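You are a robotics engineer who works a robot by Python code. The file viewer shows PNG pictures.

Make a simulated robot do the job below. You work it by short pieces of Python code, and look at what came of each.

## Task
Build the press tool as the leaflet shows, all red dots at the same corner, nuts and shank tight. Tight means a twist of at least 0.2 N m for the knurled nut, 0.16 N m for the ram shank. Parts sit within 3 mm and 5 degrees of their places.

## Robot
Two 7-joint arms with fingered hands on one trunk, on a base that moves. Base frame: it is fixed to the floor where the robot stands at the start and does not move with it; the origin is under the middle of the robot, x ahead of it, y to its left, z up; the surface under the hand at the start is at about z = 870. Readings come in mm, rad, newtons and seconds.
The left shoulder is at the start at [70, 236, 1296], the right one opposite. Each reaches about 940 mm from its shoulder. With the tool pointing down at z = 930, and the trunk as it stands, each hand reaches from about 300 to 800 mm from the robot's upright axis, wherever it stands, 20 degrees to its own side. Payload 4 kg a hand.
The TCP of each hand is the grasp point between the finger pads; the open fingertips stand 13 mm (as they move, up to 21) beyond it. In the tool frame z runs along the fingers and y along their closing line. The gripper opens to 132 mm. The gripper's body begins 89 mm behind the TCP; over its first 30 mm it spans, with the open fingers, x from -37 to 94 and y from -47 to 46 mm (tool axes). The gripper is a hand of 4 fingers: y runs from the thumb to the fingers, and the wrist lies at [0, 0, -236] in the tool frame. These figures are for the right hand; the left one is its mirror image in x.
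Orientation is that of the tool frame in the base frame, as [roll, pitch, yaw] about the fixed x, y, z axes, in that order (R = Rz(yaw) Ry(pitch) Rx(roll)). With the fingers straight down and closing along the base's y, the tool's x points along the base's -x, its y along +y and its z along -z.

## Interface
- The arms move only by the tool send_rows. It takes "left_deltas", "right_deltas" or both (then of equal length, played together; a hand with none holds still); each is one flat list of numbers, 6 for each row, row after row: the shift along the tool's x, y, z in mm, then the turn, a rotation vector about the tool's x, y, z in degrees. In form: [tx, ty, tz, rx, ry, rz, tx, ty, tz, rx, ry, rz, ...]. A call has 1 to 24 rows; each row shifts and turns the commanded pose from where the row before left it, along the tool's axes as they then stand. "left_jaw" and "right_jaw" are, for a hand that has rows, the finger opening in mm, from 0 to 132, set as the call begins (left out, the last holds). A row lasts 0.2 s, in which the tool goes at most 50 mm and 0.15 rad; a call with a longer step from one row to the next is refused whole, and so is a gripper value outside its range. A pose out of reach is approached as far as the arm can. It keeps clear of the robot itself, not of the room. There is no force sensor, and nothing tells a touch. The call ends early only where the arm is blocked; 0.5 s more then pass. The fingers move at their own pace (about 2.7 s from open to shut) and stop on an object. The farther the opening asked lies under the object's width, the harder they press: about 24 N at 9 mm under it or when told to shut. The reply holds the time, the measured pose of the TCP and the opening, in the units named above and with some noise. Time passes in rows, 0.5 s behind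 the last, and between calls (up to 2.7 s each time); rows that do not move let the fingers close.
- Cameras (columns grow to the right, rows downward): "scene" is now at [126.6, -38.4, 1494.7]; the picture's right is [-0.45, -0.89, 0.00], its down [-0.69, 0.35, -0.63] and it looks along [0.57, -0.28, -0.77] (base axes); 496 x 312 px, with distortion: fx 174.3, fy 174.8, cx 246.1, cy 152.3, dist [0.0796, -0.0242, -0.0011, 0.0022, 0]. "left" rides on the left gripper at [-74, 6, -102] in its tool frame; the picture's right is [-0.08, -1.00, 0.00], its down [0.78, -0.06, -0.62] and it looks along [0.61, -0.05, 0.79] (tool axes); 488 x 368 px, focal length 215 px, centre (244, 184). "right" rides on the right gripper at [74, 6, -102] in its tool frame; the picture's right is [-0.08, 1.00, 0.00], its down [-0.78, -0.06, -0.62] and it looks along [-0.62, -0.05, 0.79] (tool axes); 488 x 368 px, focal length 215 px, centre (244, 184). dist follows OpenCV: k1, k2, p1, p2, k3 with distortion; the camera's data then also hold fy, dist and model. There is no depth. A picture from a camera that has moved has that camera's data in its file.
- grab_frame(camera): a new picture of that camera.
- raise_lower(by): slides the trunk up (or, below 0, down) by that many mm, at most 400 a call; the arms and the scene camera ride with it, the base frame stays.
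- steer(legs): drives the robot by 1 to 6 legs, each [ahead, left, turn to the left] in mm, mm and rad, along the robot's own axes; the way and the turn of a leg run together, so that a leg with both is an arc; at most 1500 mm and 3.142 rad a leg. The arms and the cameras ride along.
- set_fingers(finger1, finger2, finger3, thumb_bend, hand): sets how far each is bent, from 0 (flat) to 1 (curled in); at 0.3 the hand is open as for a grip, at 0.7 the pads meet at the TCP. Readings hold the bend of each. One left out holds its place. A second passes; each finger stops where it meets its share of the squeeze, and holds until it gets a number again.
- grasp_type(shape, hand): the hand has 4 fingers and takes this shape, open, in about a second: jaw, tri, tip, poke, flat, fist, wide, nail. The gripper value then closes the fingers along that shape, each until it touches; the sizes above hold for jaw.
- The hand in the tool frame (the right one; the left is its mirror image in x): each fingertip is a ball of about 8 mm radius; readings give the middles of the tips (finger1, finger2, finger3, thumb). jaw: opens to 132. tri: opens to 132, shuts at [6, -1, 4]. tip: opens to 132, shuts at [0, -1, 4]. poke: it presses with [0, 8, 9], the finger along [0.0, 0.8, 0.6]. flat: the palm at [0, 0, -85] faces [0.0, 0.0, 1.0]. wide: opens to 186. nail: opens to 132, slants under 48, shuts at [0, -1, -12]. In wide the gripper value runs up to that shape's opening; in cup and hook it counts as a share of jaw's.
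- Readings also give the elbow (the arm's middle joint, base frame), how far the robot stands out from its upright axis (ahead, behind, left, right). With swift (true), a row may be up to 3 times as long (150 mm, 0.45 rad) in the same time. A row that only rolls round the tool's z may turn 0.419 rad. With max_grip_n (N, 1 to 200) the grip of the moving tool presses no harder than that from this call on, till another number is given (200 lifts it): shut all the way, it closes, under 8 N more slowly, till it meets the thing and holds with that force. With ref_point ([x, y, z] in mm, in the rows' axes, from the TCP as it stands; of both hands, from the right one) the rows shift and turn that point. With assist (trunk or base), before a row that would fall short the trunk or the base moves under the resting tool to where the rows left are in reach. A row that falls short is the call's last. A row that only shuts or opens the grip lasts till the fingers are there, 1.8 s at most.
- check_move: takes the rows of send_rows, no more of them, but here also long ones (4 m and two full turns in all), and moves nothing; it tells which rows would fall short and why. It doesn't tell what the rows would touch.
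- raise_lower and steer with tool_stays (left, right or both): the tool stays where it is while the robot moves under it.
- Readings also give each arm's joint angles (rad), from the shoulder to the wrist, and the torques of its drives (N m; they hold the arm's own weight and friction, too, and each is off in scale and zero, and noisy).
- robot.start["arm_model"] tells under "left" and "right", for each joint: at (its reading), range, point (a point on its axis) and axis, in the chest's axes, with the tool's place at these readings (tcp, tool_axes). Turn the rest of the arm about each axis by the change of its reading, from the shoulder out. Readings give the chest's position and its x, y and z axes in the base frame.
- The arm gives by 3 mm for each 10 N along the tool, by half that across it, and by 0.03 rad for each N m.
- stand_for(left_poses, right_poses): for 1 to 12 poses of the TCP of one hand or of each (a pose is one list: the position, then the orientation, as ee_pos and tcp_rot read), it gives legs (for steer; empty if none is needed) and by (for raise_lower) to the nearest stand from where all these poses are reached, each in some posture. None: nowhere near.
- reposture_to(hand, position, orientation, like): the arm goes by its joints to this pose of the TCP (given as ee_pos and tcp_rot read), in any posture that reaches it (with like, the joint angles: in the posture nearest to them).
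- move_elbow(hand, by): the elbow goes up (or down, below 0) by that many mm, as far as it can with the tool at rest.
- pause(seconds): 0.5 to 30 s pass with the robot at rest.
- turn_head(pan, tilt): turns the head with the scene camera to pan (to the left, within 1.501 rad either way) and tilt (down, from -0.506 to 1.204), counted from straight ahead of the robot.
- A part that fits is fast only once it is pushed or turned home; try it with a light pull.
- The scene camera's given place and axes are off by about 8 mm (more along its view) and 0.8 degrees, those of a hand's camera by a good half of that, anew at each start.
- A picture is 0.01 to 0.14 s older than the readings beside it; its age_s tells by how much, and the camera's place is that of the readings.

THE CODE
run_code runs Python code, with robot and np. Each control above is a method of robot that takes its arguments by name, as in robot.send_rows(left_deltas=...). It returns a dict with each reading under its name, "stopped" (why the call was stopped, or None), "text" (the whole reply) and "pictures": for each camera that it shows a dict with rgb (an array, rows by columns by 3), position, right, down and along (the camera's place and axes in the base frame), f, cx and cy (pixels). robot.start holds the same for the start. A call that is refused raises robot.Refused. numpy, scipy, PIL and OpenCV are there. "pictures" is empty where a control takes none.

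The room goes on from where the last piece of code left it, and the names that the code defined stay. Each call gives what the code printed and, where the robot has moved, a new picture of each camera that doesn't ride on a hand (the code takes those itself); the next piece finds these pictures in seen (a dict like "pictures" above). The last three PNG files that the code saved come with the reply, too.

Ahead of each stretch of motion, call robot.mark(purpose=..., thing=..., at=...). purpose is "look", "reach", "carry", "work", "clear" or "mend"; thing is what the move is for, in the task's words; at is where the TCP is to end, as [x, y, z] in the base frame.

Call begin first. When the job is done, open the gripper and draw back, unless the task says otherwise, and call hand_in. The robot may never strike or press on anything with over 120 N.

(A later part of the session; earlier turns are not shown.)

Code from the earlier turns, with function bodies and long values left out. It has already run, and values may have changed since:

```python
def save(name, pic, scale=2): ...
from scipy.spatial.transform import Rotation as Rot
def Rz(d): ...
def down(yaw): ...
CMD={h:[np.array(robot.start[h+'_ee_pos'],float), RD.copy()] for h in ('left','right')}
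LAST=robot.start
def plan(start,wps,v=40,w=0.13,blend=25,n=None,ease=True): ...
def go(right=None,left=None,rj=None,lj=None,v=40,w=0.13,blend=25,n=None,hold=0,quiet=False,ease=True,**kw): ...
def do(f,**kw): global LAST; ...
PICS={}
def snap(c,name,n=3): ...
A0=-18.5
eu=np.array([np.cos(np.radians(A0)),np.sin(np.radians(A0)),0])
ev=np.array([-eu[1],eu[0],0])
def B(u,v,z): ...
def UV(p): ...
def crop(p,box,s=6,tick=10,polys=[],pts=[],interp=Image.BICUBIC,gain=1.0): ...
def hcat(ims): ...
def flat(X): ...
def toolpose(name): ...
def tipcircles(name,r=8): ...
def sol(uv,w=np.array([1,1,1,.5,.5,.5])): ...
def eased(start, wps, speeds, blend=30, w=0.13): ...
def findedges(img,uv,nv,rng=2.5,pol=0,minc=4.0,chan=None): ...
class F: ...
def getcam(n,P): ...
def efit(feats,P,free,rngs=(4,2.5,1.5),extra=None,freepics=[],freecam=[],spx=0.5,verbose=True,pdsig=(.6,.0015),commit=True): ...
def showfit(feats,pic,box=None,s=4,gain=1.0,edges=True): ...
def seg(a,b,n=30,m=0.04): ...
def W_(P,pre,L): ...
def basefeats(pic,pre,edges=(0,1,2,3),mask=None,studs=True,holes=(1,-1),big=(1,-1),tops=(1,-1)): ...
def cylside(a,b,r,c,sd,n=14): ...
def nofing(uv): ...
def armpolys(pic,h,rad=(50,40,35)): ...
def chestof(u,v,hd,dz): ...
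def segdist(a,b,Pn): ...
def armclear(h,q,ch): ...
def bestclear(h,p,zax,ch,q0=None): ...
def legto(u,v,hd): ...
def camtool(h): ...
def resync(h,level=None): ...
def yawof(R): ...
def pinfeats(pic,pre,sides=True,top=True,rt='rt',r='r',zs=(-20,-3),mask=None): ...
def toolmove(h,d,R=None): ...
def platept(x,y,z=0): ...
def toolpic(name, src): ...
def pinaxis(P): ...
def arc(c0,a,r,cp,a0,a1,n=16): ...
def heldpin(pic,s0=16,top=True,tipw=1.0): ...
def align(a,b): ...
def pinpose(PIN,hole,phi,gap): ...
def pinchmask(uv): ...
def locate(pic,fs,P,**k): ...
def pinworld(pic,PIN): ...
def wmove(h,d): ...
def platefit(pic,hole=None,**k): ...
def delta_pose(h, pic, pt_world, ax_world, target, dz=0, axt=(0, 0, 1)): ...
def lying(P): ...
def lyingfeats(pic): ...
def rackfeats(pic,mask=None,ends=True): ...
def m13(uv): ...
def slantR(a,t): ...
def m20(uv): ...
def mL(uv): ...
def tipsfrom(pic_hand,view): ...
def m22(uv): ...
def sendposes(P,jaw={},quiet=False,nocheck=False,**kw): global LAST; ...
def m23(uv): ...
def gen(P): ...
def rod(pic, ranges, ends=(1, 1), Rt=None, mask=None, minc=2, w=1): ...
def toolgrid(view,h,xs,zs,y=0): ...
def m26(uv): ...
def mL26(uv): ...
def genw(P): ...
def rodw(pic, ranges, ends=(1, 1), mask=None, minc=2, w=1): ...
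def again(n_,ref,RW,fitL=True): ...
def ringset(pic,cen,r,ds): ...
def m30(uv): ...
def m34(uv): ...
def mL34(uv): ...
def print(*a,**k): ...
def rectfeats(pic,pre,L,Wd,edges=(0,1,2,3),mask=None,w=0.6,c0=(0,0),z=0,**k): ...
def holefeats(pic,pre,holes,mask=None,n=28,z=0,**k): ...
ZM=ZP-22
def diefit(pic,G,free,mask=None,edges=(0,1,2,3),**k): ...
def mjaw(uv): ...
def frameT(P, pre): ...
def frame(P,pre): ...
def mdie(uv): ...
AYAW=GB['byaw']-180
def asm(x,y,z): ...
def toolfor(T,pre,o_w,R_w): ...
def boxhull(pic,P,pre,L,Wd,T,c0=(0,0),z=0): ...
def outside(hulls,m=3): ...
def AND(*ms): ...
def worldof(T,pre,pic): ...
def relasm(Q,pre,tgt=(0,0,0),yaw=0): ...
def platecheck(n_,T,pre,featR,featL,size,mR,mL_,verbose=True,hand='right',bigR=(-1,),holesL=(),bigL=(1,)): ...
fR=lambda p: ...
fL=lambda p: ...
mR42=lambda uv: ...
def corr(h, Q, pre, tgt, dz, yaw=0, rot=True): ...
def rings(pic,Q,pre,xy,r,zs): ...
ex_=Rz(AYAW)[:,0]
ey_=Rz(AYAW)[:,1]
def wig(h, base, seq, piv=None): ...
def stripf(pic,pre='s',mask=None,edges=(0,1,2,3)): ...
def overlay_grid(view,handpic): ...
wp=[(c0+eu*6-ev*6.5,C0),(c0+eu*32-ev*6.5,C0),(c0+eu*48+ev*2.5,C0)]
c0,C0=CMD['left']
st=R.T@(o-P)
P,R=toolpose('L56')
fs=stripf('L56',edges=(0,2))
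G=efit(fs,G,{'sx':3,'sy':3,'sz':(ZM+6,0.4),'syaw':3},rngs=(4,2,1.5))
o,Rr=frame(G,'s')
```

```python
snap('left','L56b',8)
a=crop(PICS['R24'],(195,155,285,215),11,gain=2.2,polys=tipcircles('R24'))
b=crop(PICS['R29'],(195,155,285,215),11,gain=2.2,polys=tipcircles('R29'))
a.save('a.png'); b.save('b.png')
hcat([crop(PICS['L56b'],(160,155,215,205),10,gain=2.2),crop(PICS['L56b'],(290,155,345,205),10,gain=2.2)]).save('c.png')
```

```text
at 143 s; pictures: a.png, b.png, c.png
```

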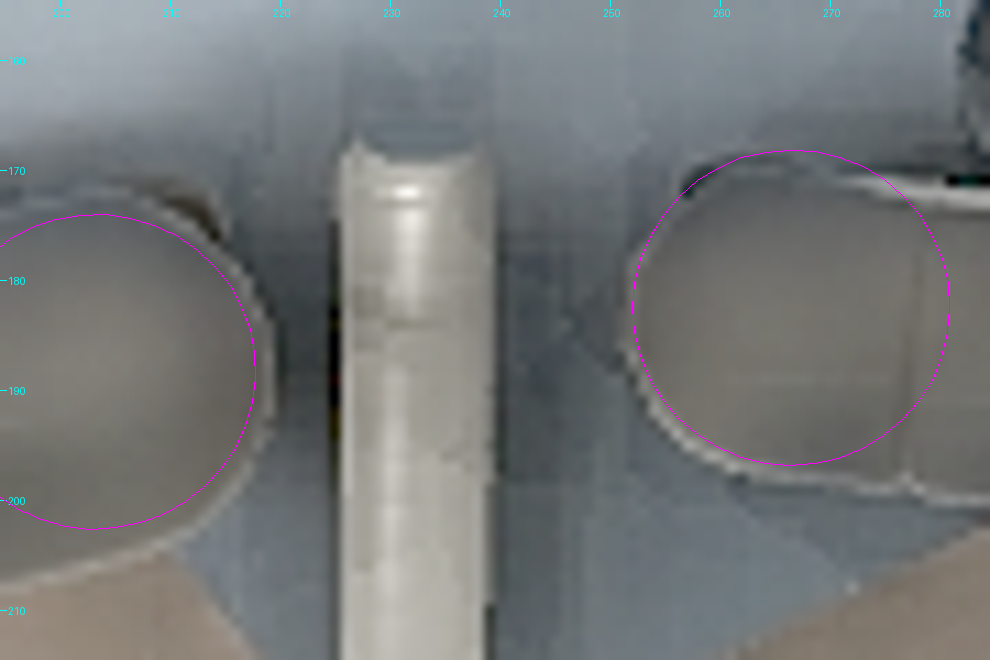

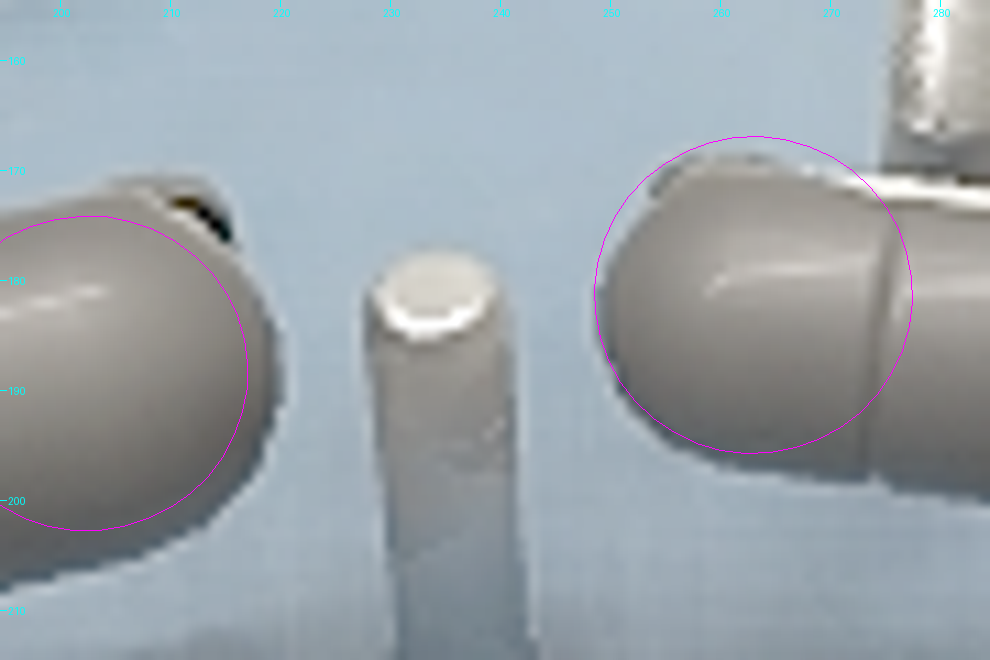

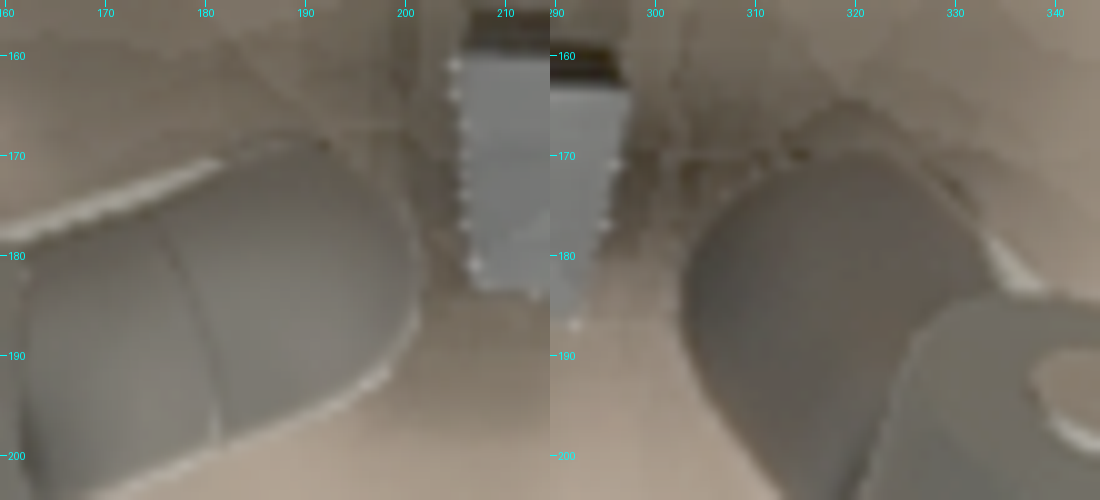

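```python
r=robot.grab_frame(camera='left'); print(r.keys()); print(r['text'][:800])
print({k:(v if k!='rgb' else None) for k,v in r['pictures']['left'].items()})
print(LAST['left_bend'])
```

```text
dict_keys(['stopped', 'text', 'taken', 'pictures'])
taken
{'position': array([512.4, 101.3, 997.6]), 'right': array([ 0.95, -0.3 , -0.  ]), 'down': array([-0.23, -0.75,  0.62]), 'along': array([-0.19, -0.59, -0.79]), 'f': 214.6, 'cx': 244.0, 'cy': 184.0, 'age_s': 0.036, 'rgb': None}
[0.02, 0.56, 0.01, 0.46]
at 143 s; pictures: none, as the robot has not moved
```

```python
robot.mark(purpose='reach',thing='strip',at=[float(G['sx']),float(G['sy']),float(ZM+2)])
p_,R_=toolmove('left',(-0.8,-0.7,3.0)); R_=Rz(1.9)@R_
sendposes({'left':plan(CMD['left'],[(p_,R_)],n=2)},{'left':57.5})
snap('left','L57')
P,R=toolpose('L57'); print('tool',UV(P), 'mat in tool z',P[2]-ZM); print(LAST['left_fingertips'],LAST['left_gripper_width'],LAST['left_bend'])
fs=stripf('L57',edges=(0,2)); G=efit(fs,G,{'sx':3,'sy':3,'sz':(ZM+6,0.4),'syaw':3},rngs=(4,2,1.5)); o,Rr=frame(G,'s'); print('strip in tool',R.T@(o-P))
crop(PICS['L57'],(120,90,370,260),4,gain=1.6,polys=tipcircles('L57')).save('a.png')
```

```text
left t=143.6 pos [490.6  31.7 895.6] err [-1.8  2.7  1.3] roterr [ 0.02  0.21 -0.04] w 57.5 q [ 1.43  0.55 -2.18  2.06 -1.   -0.41  0.04] tau [15.22, 0.74, 6.38, 2.46, 0.13, -0.01, 0.1]
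tool [456.69 186.06 895.44] mat in tool z 13.685902473910915
[[-22.5, 98.9, -8.7], [0.3, 36.5, -3.7], [23.8, 101.7, -11.2], [-0.4, -37.7, -5.0]] 57.5 [0.04, 0.55, 0.03, 0.42]
sx=493.01(0.09) sy=29.44(0.21) sz=888.11(0.29) syaw=-19.99(0.22)
  med|r| {'L57': 0.34}
strip in tool [ 1.66 -1.56  7.33]
at 144 s; pictures: scene, a.png
```

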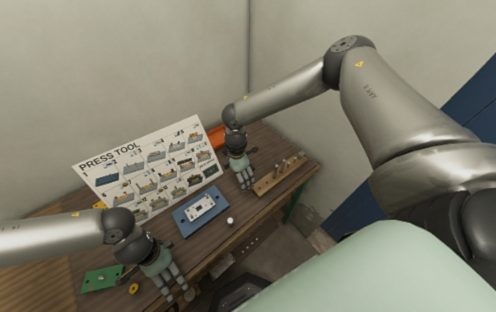

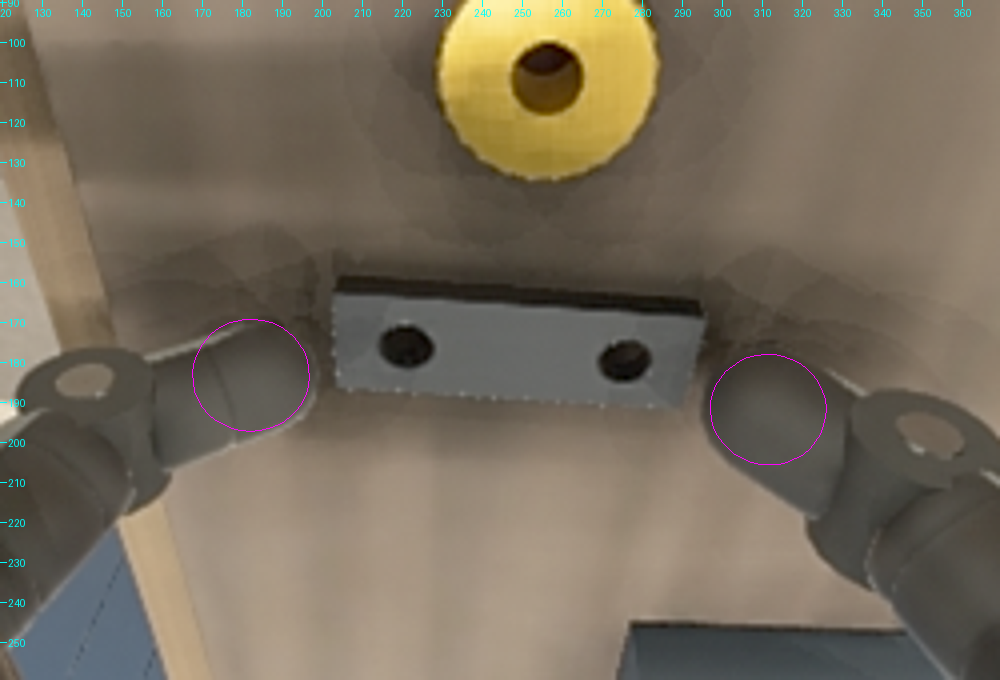

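```python
def stripT(src,T0=None,edges=(0,1,2,3),free=None,mask=None,verbose=True):
    t=toolpic('t'+src,src)
    fs=stripf(t,'q',mask=mask,edges=edges)
    T=efit(fs,T0,free or {'qx':3,'qy':3,'qz':3,'qc':3},rngs=(4,2,1.5),verbose=verbose); return T,fs
o,Rr=frame(G,'s'); ot=R.T@(o-P)
R0=np.array([[0,-1.,0],[-1,0,0],[0,0,-1]])
T0={'qx':ot[0],'qy':ot[1],'qz':ot[2],'qa':0,'qb':0,'qc':0,'qR0':R0}
TS,fs=stripT('L57',T0)
dz=TS['qz']+6-4.3
print('descend',dz)
```

```text
qx=0.06(0.21) qy=-1.37(0.07) qz=5.09(0.28) qc=0.07(0.20)
  med|r| {'tL57': 0.28}
descend 6.79321461430768
at 144 s; pictures: none, as the robot has not moved
```

```python
sendposes({'left':[toolmove('left',(0.3,-0.3,z)) for z in (4,7.3,8.3)]},quiet=False)
print(LAST['left_fingertips'])
sendposes({'left':[toolmove('left',(0,0,z)) for z in (0.3,1,1.8,2.5,3,3,3)]},{'left':38},max_grip_n=5)
snap('left','L58')
P,R=toolpose('L58'); print('tool',UV(P), 'mat in tool z',P[2]-ZM); print(LAST['left_fingertips'],LAST['left_gripper_width'],LAST['left_bend'])
TS,fs=stripT('L58',{**TS,'qz':-4.5},edges=(0,2))
crop(PICS['L58'],(120,110,370,260),4,gain=1.6,polys=tipcircles('L58')+[f.uv for f in fs]).save('a.png')
```

```text
left t=144.5 pos [491.7  30.2 886.4] err [-0.9  1.6  0.4] roterr [-0.02  0.11 -0.04] w 57.4 q [ 1.42  0.54 -2.18  2.04 -0.98 -0.41  0.02] tau [14.46, 0.18, 5.85, 3.4, -0.04, 0.1, 0.1]
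[[-23.4, 102.6, -13.0], [0.5, 37.4, -5.3], [23.2, 102.6, -11.9], [1.1, -38.3, -5.6]]
left t=146.9 pos [491.8  30.7 884.8] err [-0.8  2.1  1.8] roterr [-0.02  0.11 -0.04] w 38.4 q [ 1.42  0.53 -2.2   2.03 -0.97 -0.41  0.02] tau [14.54, 1.1, 5.18, 2.38, -0.05, 0.05, 0.08]
tool [458.02 185.47 883.94] mat in tool z 2.1817041340179912
[[-23.4, 102.6, -13.0], [-0.2, 27.6, -10.6], [23.2, 102.6, -11.9], [0.2, -29.0, -13.3]] 38.4 [0.01, 0.63, 0.01, 0.45]
qx=0.18(0.29) qy=-1.05(0.08) qz=-4.44(0.37) qc=-0.17(0.20)
  med|r| {'tL58': 0.25}
at 147 s; pictures: scene, a.png
```

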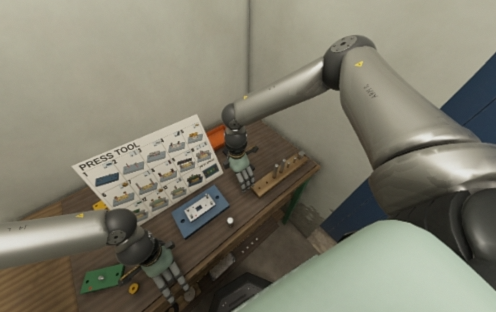

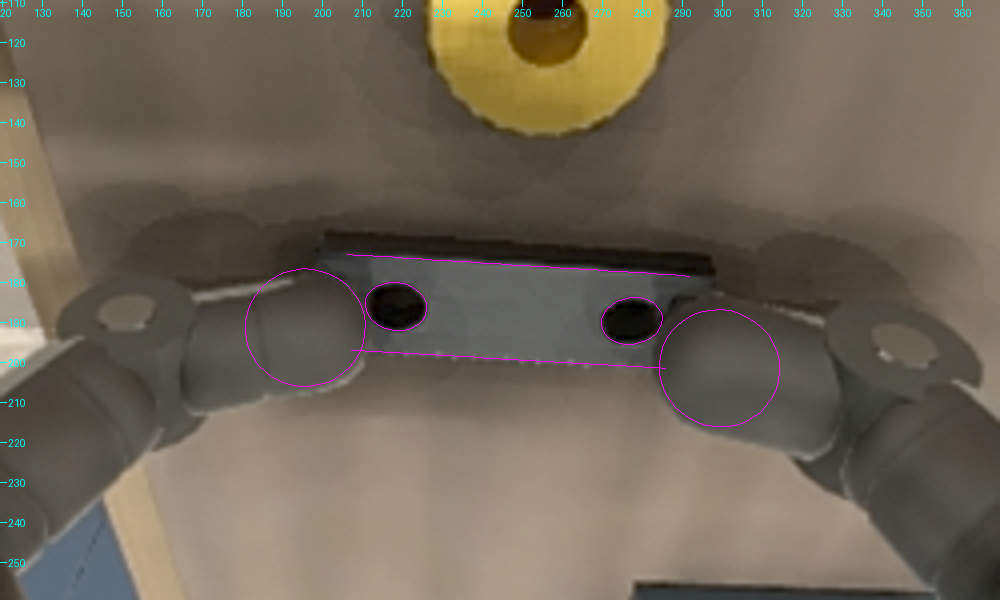

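```python
robot.mark(purpose='mend',thing='strip',at=[float(G['sx']),float(G['sy']),float(ZM-2)])
sendposes({'left':[toolmove('left',(0,0,z)) for z in (0,0.5,1.5,2.5)]},{'left':53})
snap('left','L59')
P,R=toolpose('L59'); print('tool',UV(P), 'mat in tool z',P[2]-ZM); print(LAST['left_fingertips'],LAST['left_gripper_width'],LAST['left_bend'])
TS,fs=stripT('L59',{**TS,'qz':-6.5},edges=(0,2))
crop(PICS['L59'],(120,110,370,260),4,gain=1.6,polys=tipcircles('L59')+[f.uv for f in fs]).save('a.png')
```

```text
left t=148.6 pos [492.4  31.6 883.6] err [-0.2  3.   3.1] roterr [-0.03 -0.09  0.07] w 53.5 q [ 1.42  0.53 -2.2   2.03 -0.97 -0.42  0.02] tau [12.53, -0.06, 5.49, 3.02, 0.53, 0.47, 0.03]
tool [459.17 185.71 882.45] mat in tool z 0.6978293487657083
[[-23.4, 102.6, -13.0], [0.0, 35.2, -7.0], [23.2, 102.6, -11.9], [0.5, -37.0, -8.6]] 53.5 [0.01, 0.56, 0.01, 0.42]
qx=0.43(0.31) qy=-0.01(0.08) qz=-5.53(0.38) qc=-0.39(0.21)
  med|r| {'tL59': 0.36}
at 149 s; pictures: scene, a.png
```

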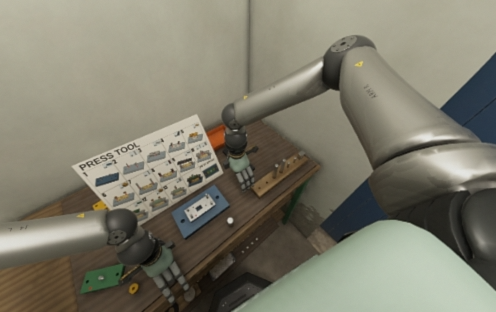

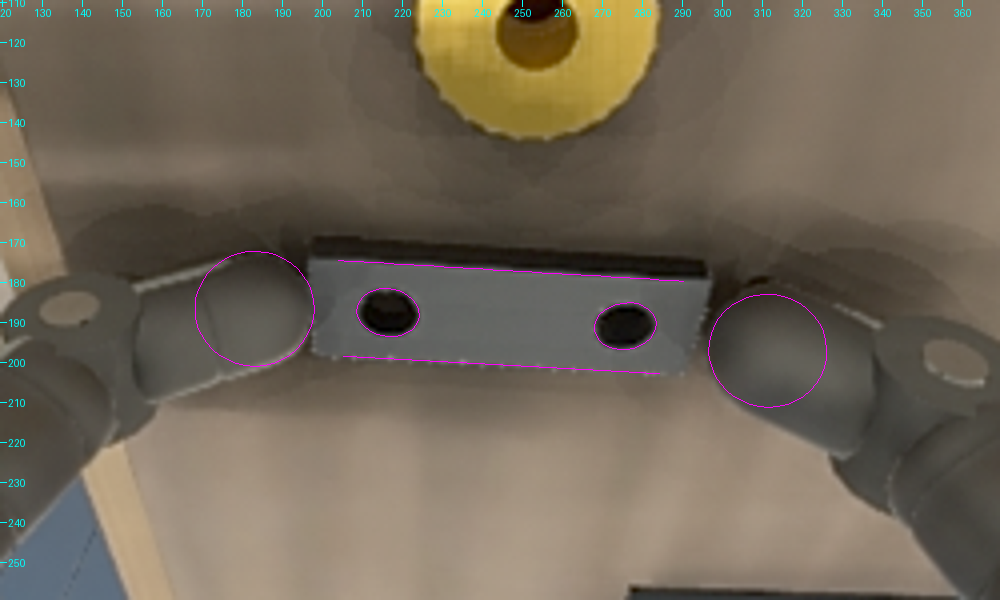

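```python
sendposes({'left':[toolmove('left',(0,0,z)) for z in (1,2,2.6,2.6,2.6)]},{'left':42},max_grip_n=5)
snap('left','L60')
P,R=toolpose('L60'); print('tool',UV(P), 'mat in tool z',P[2]-ZM); print(LAST['left_fingertips'],LAST['left_gripper_width'],LAST['left_bend'])
TS,fs=stripT('L60',{**TS,'qz':-7.5},edges=(0,2))
crop(PICS['L60'],(120,110,370,260),4,gain=1.6,polys=tipcircles('L60')+[f.uv for f in fs]).save('a.png')
```

```text
left t=150.1 pos [491.9  30.5 880.9] err [-0.7  1.9  3. ] roterr [-0.01 -0.03  0.07] w 50.0 q [ 1.41  0.53 -2.2   2.02 -0.96 -0.42  0.01] tau [12.95, -0.33, 5.6, 2.57, 0.52, 0.33, 0.06]
tool [457.79 184.58 879.41] mat in tool z -2.3394552343138457
[[-22.9, 87.7, -0.9], [0.1, 33.3, -9.5], [22.5, 87.1, -0.5], [0.9, -34.6, -11.1]] 50.0 [0.18, 0.58, 0.17, 0.42]
qx=0.44(0.30) qy=-0.88(0.08) qz=-7.99(0.35) qc=-0.42(0.21)
  med|r| {'tL60': 0.35}
at 150 s; pictures: scene, a.png
```

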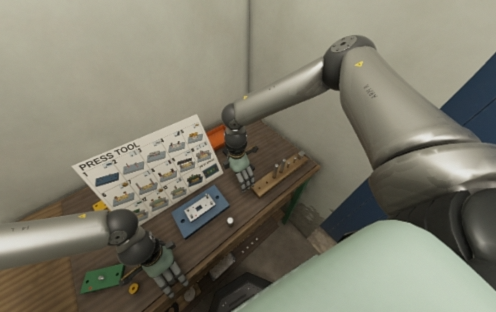

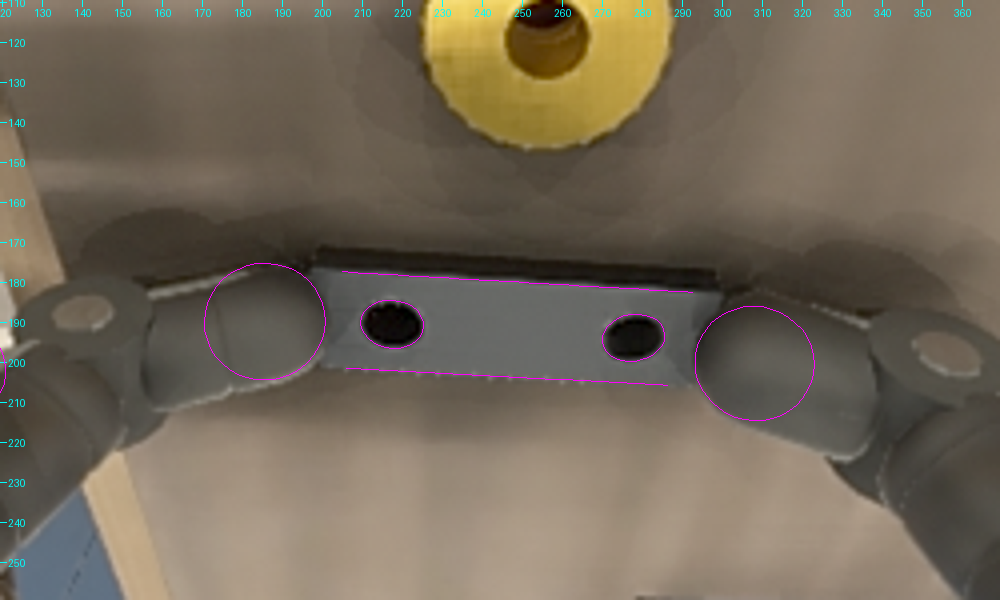

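```python
robot.mark(purpose='carry',thing='strip',at=[float(x) for x in asm(-43,0,14)])
sendposes({'left':[wmove('left',(0,0,z)) for z in (6,14,22)]})
snap('left','L61')
P,R=toolpose('L61'); print('tool',UV(P), 'mat in tool z',P[2]-ZM); print(LAST['left_fingertips'],LAST['left_gripper_width'],LAST['left_bend'])
crop(PICS['L61'],(120,110,370,260),4,gain=1.6,polys=tipcircles('L61')+[f.uv for f in fs]).save('a.png')
```

```text
left t=151.2 pos [492.3  30.2 901.7] err [-0.3  1.6  1.8] roterr [ 0.14  0.23 -0.04] w 49.6 q [ 1.45  0.54 -2.18  2.07 -1.   -0.4   0.05] tau [15.18, 0.13, 6.64, 2.61, 0.0, 0.04, 0.06]
tool [458.1  185.97 900.25] mat in tool z 18.501060111434526
[[-23.5, 81.3, 0.5], [-0.2, 32.4, -9.6], [22.2, 82.4, 1.0], [-0.2, -32.5, -12.0]] 49.6 [0.22, 0.59, 0.22, 0.42]
at 151 s; pictures: scene, a.png
```

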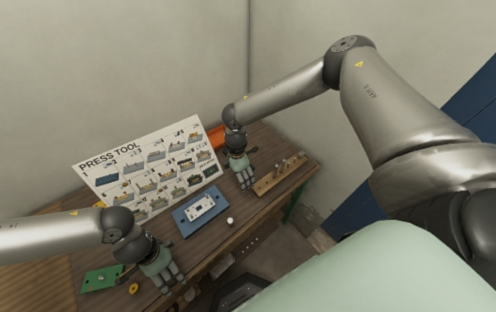

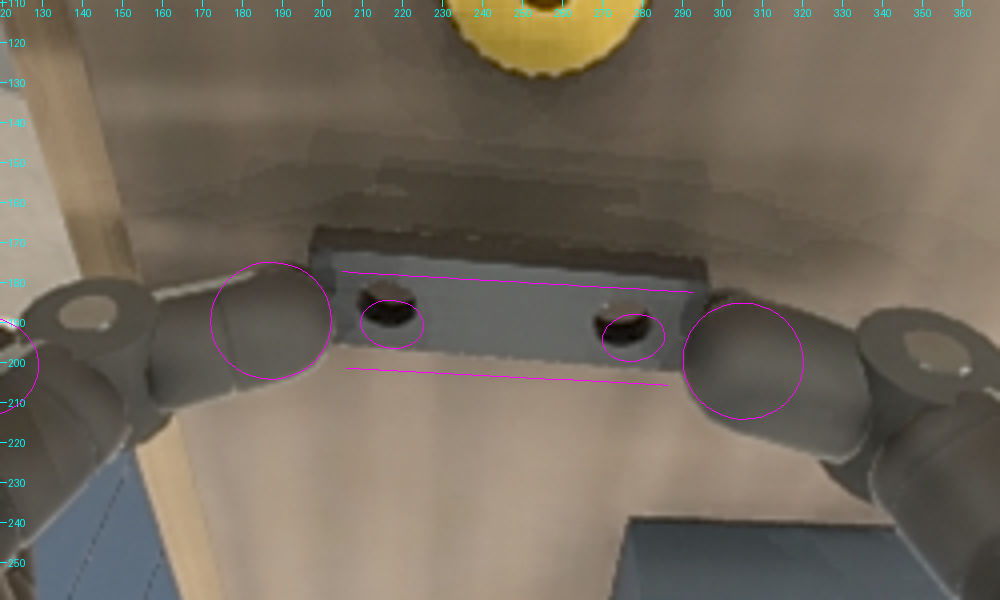

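```python
def stripfeats(pic,pre='q',mask=None,bottom=True):
    fs=rectfeats(pic,pre,50.0,17.4,edges=(0,2),mask=mask,w=0.8,minc=3)
    fs+=holefeats(pic,pre,[(17,0,4.4),(-17,0,4.4)],mask,minc=3)
    return fs
t=toolpic('tL61','L61')
fs=stripfeats(t)
# near side's lower edge as well
fs.append(F(t,lambda P,c:W_(P,'q',seg((-25,8.7,-6),(25,8.7,-6),36,0.02)),w=0.6,minc=3))
TS1=efit(fs,{**TS,'qz':-4.5,'qy':0},{'qx':3,'qy':3,'qz':3,'qa':4,'qb':4,'qc':3},rngs=(3,2,1.5))
showfit(fs,t,s=8,gain=1.7).save('a.png')
print(frame(TS1,'q'))
```

```text
qx=0.71(0.31) qy=0.25(0.11) qz=-3.84(0.39) qa=1.60(1.29) qb=-0.73(0.55) qc=0.17(1.05)
  med|r| {'tL61': 0.2}
(array([ 0.71,  0.25, -3.84]), array([[ 0.  , -1.  ,  0.01],
       [-1.  , -0.  ,  0.03],
       [-0.03, -0.01, -1.  ]]))
at 151 s; pictures: a.png
```

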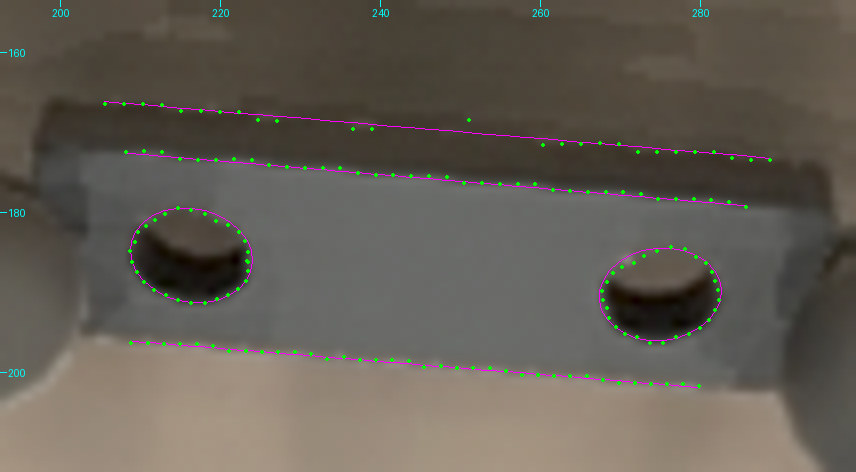

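```python
tp,tR=toolfor(TS1,'q',asm(-43,0,43+6+5),Rz(AYAW+90))
tR=down(AYAW)  if False else tR
print(UV(tp),np.degrees(Rot.from_matrix(tR@down(A0+90).T).as_rotvec()))
tR=down(AYAW+0) if False else tR
OFFL=np.array([-0.8,2.2,0.3])
c0,C0=CMD['left']
# keep the tool upright: the measured tilt is within its noise
tp,tR=toolfor({**TS1,'qa':0.5,'qb':-0.5,'qc':0},'q',asm(-43,0,54),Rz(AYAW+90))
go(left=[(B(478,165,940),C0),(tp-OFFL+ev*25+[0,0,5],tR),(tp-OFFL,tR)],v=20,blend=25)
snap('left','L62'); snap('right','R62')
print(LAST['left_fingertips'],LAST['left_gripper_width'])
crop(PICS['L62'],(120,60,370,260),4,gain=1.3).save('a.png'); crop(PICS['R62'],(180,200,320,330),7,gain=1.3).save('b.png')
```

```text
[547.32  55.45 953.9 ] [-0.19  1.75  0.18]
left t=153.8 pos [ 537.8 -121.2  953.6] err [ 0.3  2.1 -0. ] roterr [-0.22 -0.06  0.02] w 49.3 q [ 1.54  0.25 -2.01  1.7  -1.12 -0.08  0.06] tau [18.92, 0.35, 8.66, 0.66, 0.22, -0.07, 0.05]
[[-23.5, 81.3, 0.5], [-0.2, 31.1, -10.1], [22.2, 82.4, 1.0], [-0.2, -32.5, -12.0]] 49.3
at 154 s; pictures: scene, a.png, b.png
```

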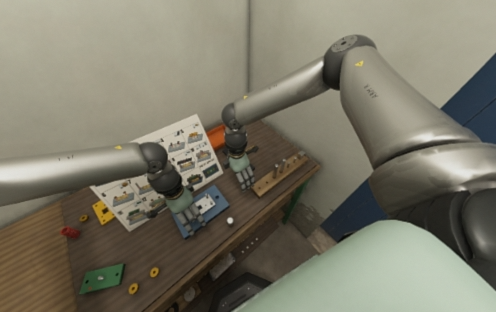

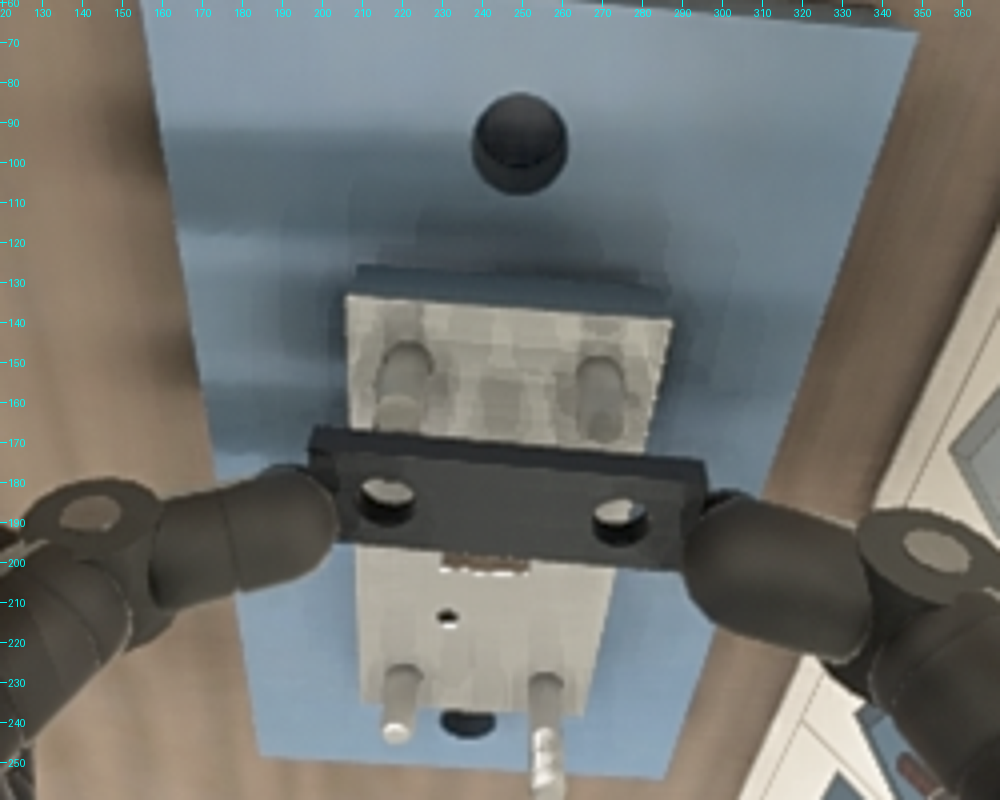

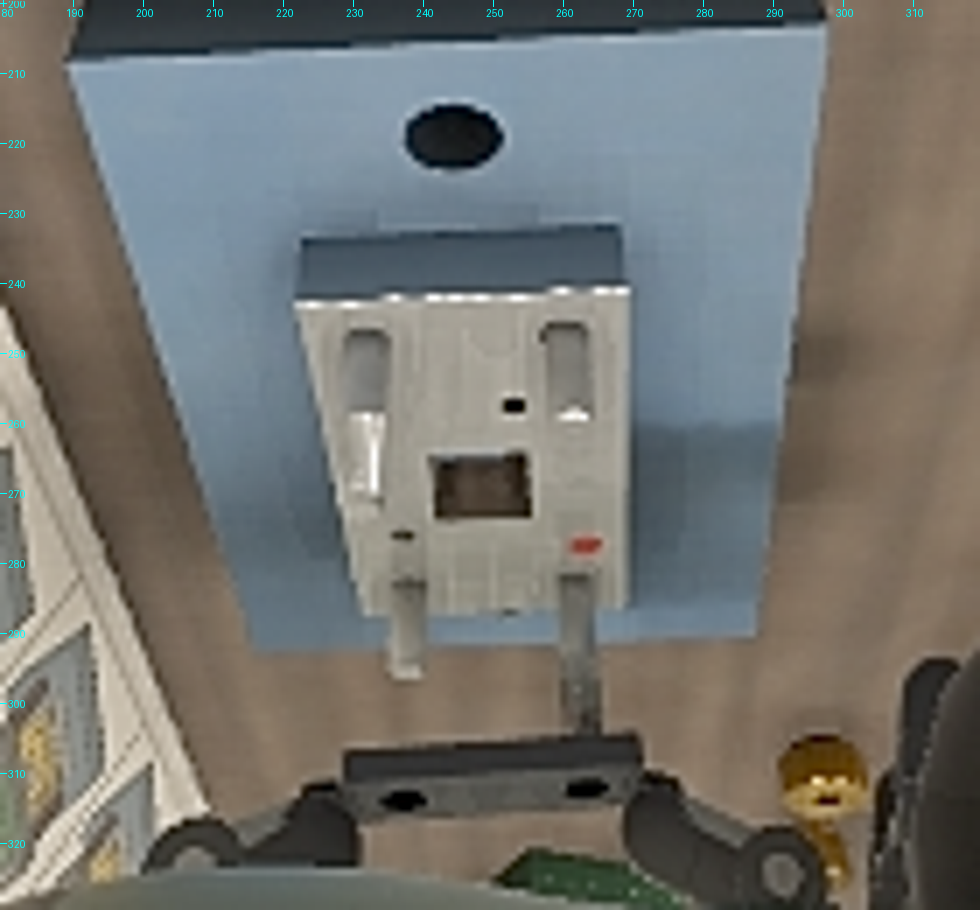

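```python
def sfeat(side,w=1.0,ends=False):
    def f(pic):
        fs=rectfeats(pic,'q',48.0,17.4,edges=(0,2),w=0.8*w,minc=3)+holefeats(pic,'q',[(17,0,4.4),(-17,0,4.4)],minc=3,w=w)
        fs.append(F(pic,lambda P,c:W_(P,'q',seg((-25,side*8.7,-6),(25,side*8.7,-6),36,0.02)),w=0.6*w,minc=3))
        if ends:
            for s_ in (1,-1): fs.append(F(pic,lambda P,c,s_=s_:W_(P,'q',seg((s_*27.5,side*8.7,-5.5),(s_*27.5,side*8.7,-0.5),8,0)),w=w,minc=3))
        return fs
    return f
def mnailL(uv):
    u,v=uv.T; return ~((v>174)&(v<228)&((u<205)|(u>288)))&~((v>160)&((u<160)|(u>330)))&(v<318)
def mobsR(uv): return nofing(uv)
Q,fs=platecheck('62',TS1,'q',sfeat(1,ends=True),sfeat(-1,ends=True),(55,17.4,6),mnailL,mobsR,hand='left',bigR=(1,),bigL=(-1,))
print(relasm(Q,'q',(-43,0,49),90))
showfit(fs,'L62',box=(130,40,370,270),s=4).save('a.png'); showfit(fs,'R62',box=(180,190,320,330),s=7).save('b.png')
```

```text
qx=536.60(0.15) qy=-121.90(0.16) qz=958.05(0.16) qa=0.86(0.40) qb=-1.23(0.32) qc=0.46(0.29)
  L62 [0.29 0.01 0.63] [ 0.08 -0.05  0.07]
  R62 [ 1.36 -0.02  0.05] [-0.11 -0.    0.02]
  med|r| {'L62': 0.18, 'R62': 0.16}
(array([0.13, 0.37, 5.3 ]), array([1.99, 1.3 , 0.15]))
at 154 s; pictures: a.png, b.png
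```

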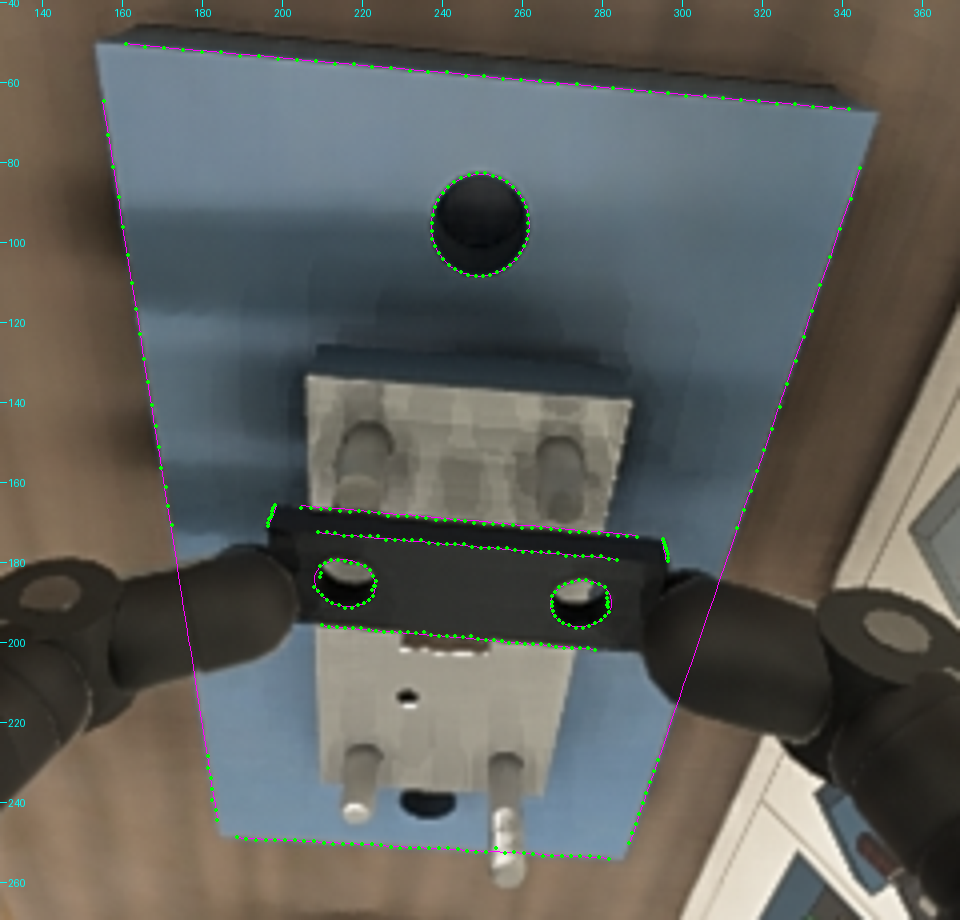

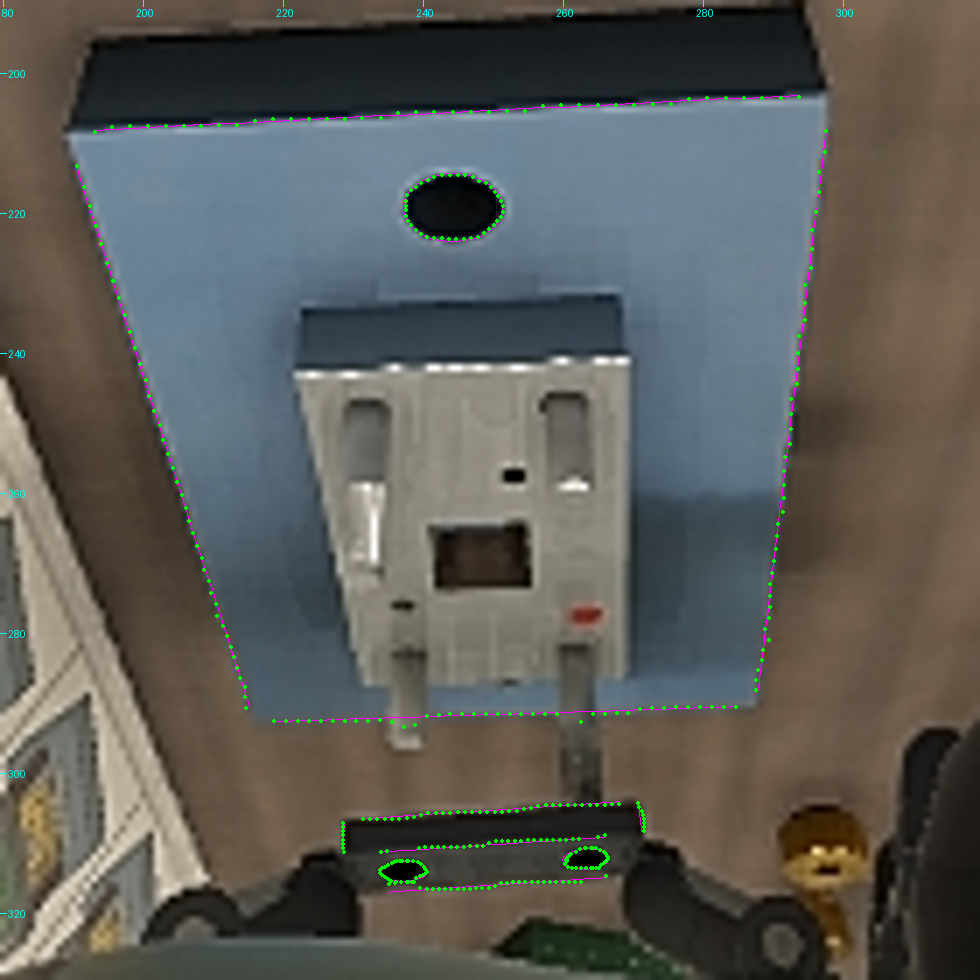

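```python
robot.mark(purpose='carry',thing='strip',at=[float(x) for x in asm(-43,0,17)])
p1=corr('left',Q,'q',(-43,0,49),3.0,yaw=90); p2=corr('left',Q,'q',(-43,0,49),15.3,yaw=90)
go(left=[p1,p2],v=3.5,blend=1)
snap('left','L63'); snap('right','R63')
o,Rr=frame(Q,'q'); P,R=toolpose('L62'); TS2={'qx':0,'qy':0,'qz':0,'qa':0,'qb':0,'qc':0,'qR0':R.T@Rr}; TS2.update(zip(('qx','qy','qz'),R.T@(o-P)))
Q,fs=platecheck('63',TS2,'q',sfeat(1,ends=True),sfeat(-1,ends=True),(55,17.4,6),mnailL,mobsR,hand='left',bigR=(1,),bigL=(-1,))
print(relasm(Q,'q',(-43,0,37),90),LAST['left_gripper_width'])
showfit(fs,'L63',box=(160,120,340,240),s=5,edges=False).save('a.png'); showfit(fs,'R63',box=(200,230,300,330),s=8,edges=False).save('b.png')
```

```text
left t=155.7 pos [ 536.7 -121.4  940.6] err [-0.3  1.7  2.3] roterr [-0.01  0.25  0.12] w 40.2 q [ 1.51  0.26 -2.01  1.66 -1.08 -0.05  0.01] tau [16.42, -0.31, 7.36, 1.88, 0.33, 0.43, 0.07]
qx=536.16(0.14) qy=-120.86(0.15) qz=944.87(0.15) qa=-0.19(0.43) qb=1.54(0.37) qc=0.40(0.33)
  L63 [-1.29 -0.07  0.34] [-0.03  0.01  0.07]
  R63 [1.28 0.02 0.11] [-0.11 -0.01  0.  ]
  med|r| {'L63': 0.16, 'R63': 0.17}
(array([-0.72, -0.37,  4.12]), array([-1.69, -0.54,  0.48])) 40.2
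at 156 s; pictures: scene, a.png, b.png
```

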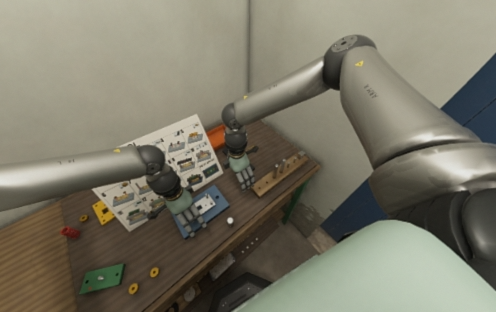

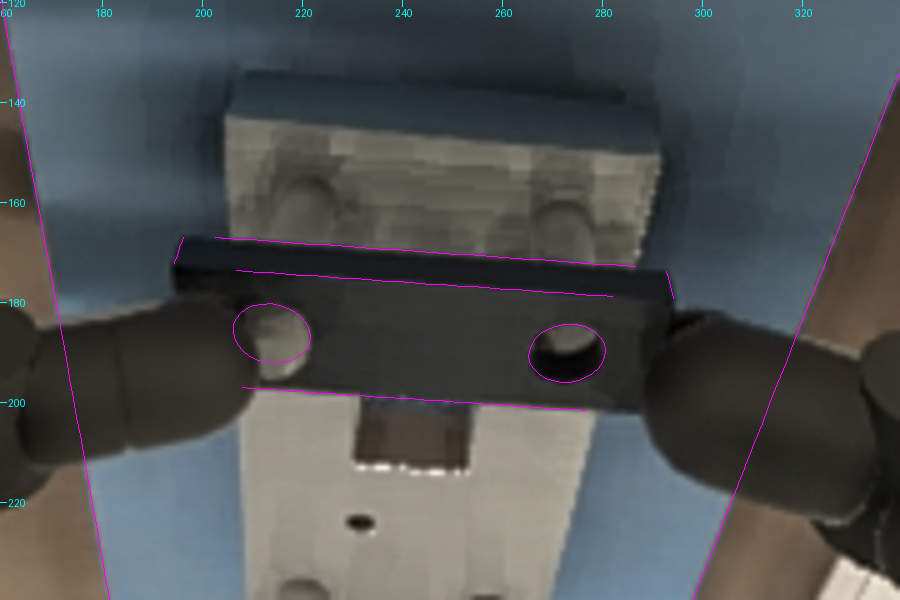

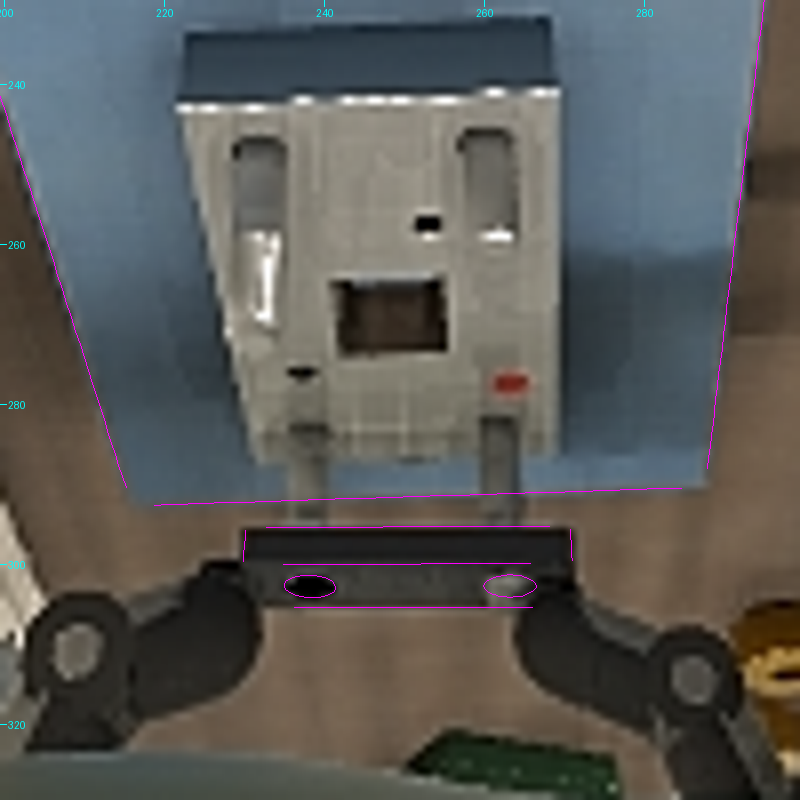

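```python
print(LAST['left_fingertips'])
c0,C0=CMD['left']
pp=(c0+ex_*0.75+ey_*0.4,C0)
sendposes({'left':[pp]})
sendposes({'left':[pp]*2},{'left':58})
snap('left','L64'); snap('right','R64')
print(LAST['left_fingertips'])
crop(PICS['L64'],(160,110,340,240),5,gain=1.3).save('a.png'); crop(PICS['R64'],(200,230,300,330),8,gain=1.3).save('b.png')
```

```text
[[-23.5, 87.9, -1.0], [-0.1, 27.3, -11.7], [22.6, 88.5, -1.0], [0.2, -31.4, -11.6]]
left t=156.4 pos [ 536.6 -121.6  940.2] err [-0.6  2.3  1.9] roterr [0.02 0.36 0.01] w 40.5 q [ 1.51  0.26 -2.01  1.66 -1.08 -0.05  0.01] tau [16.34, -0.83, 7.37, 1.28, 0.5, 0.39, 0.1]
left t=158.3 pos [ 535.7 -121.4  939.4] err [-1.5  2.5  1.1] roterr [-0.01  0.25  0.01] w 57.6 q [ 1.51  0.26 -2.02  1.65 -1.08 -0.05  0.01] tau [19.19, 0.32, 7.87, 0.57, 0.15, 0.14, 0.02]
[[-23.7, 98.7, -8.7], [-0.3, 37.3, -4.4], [23.0, 100.4, -10.5], [-0.7, -37.7, -6.4]]
at 158 s; pictures: scene, a.png, b.png
```

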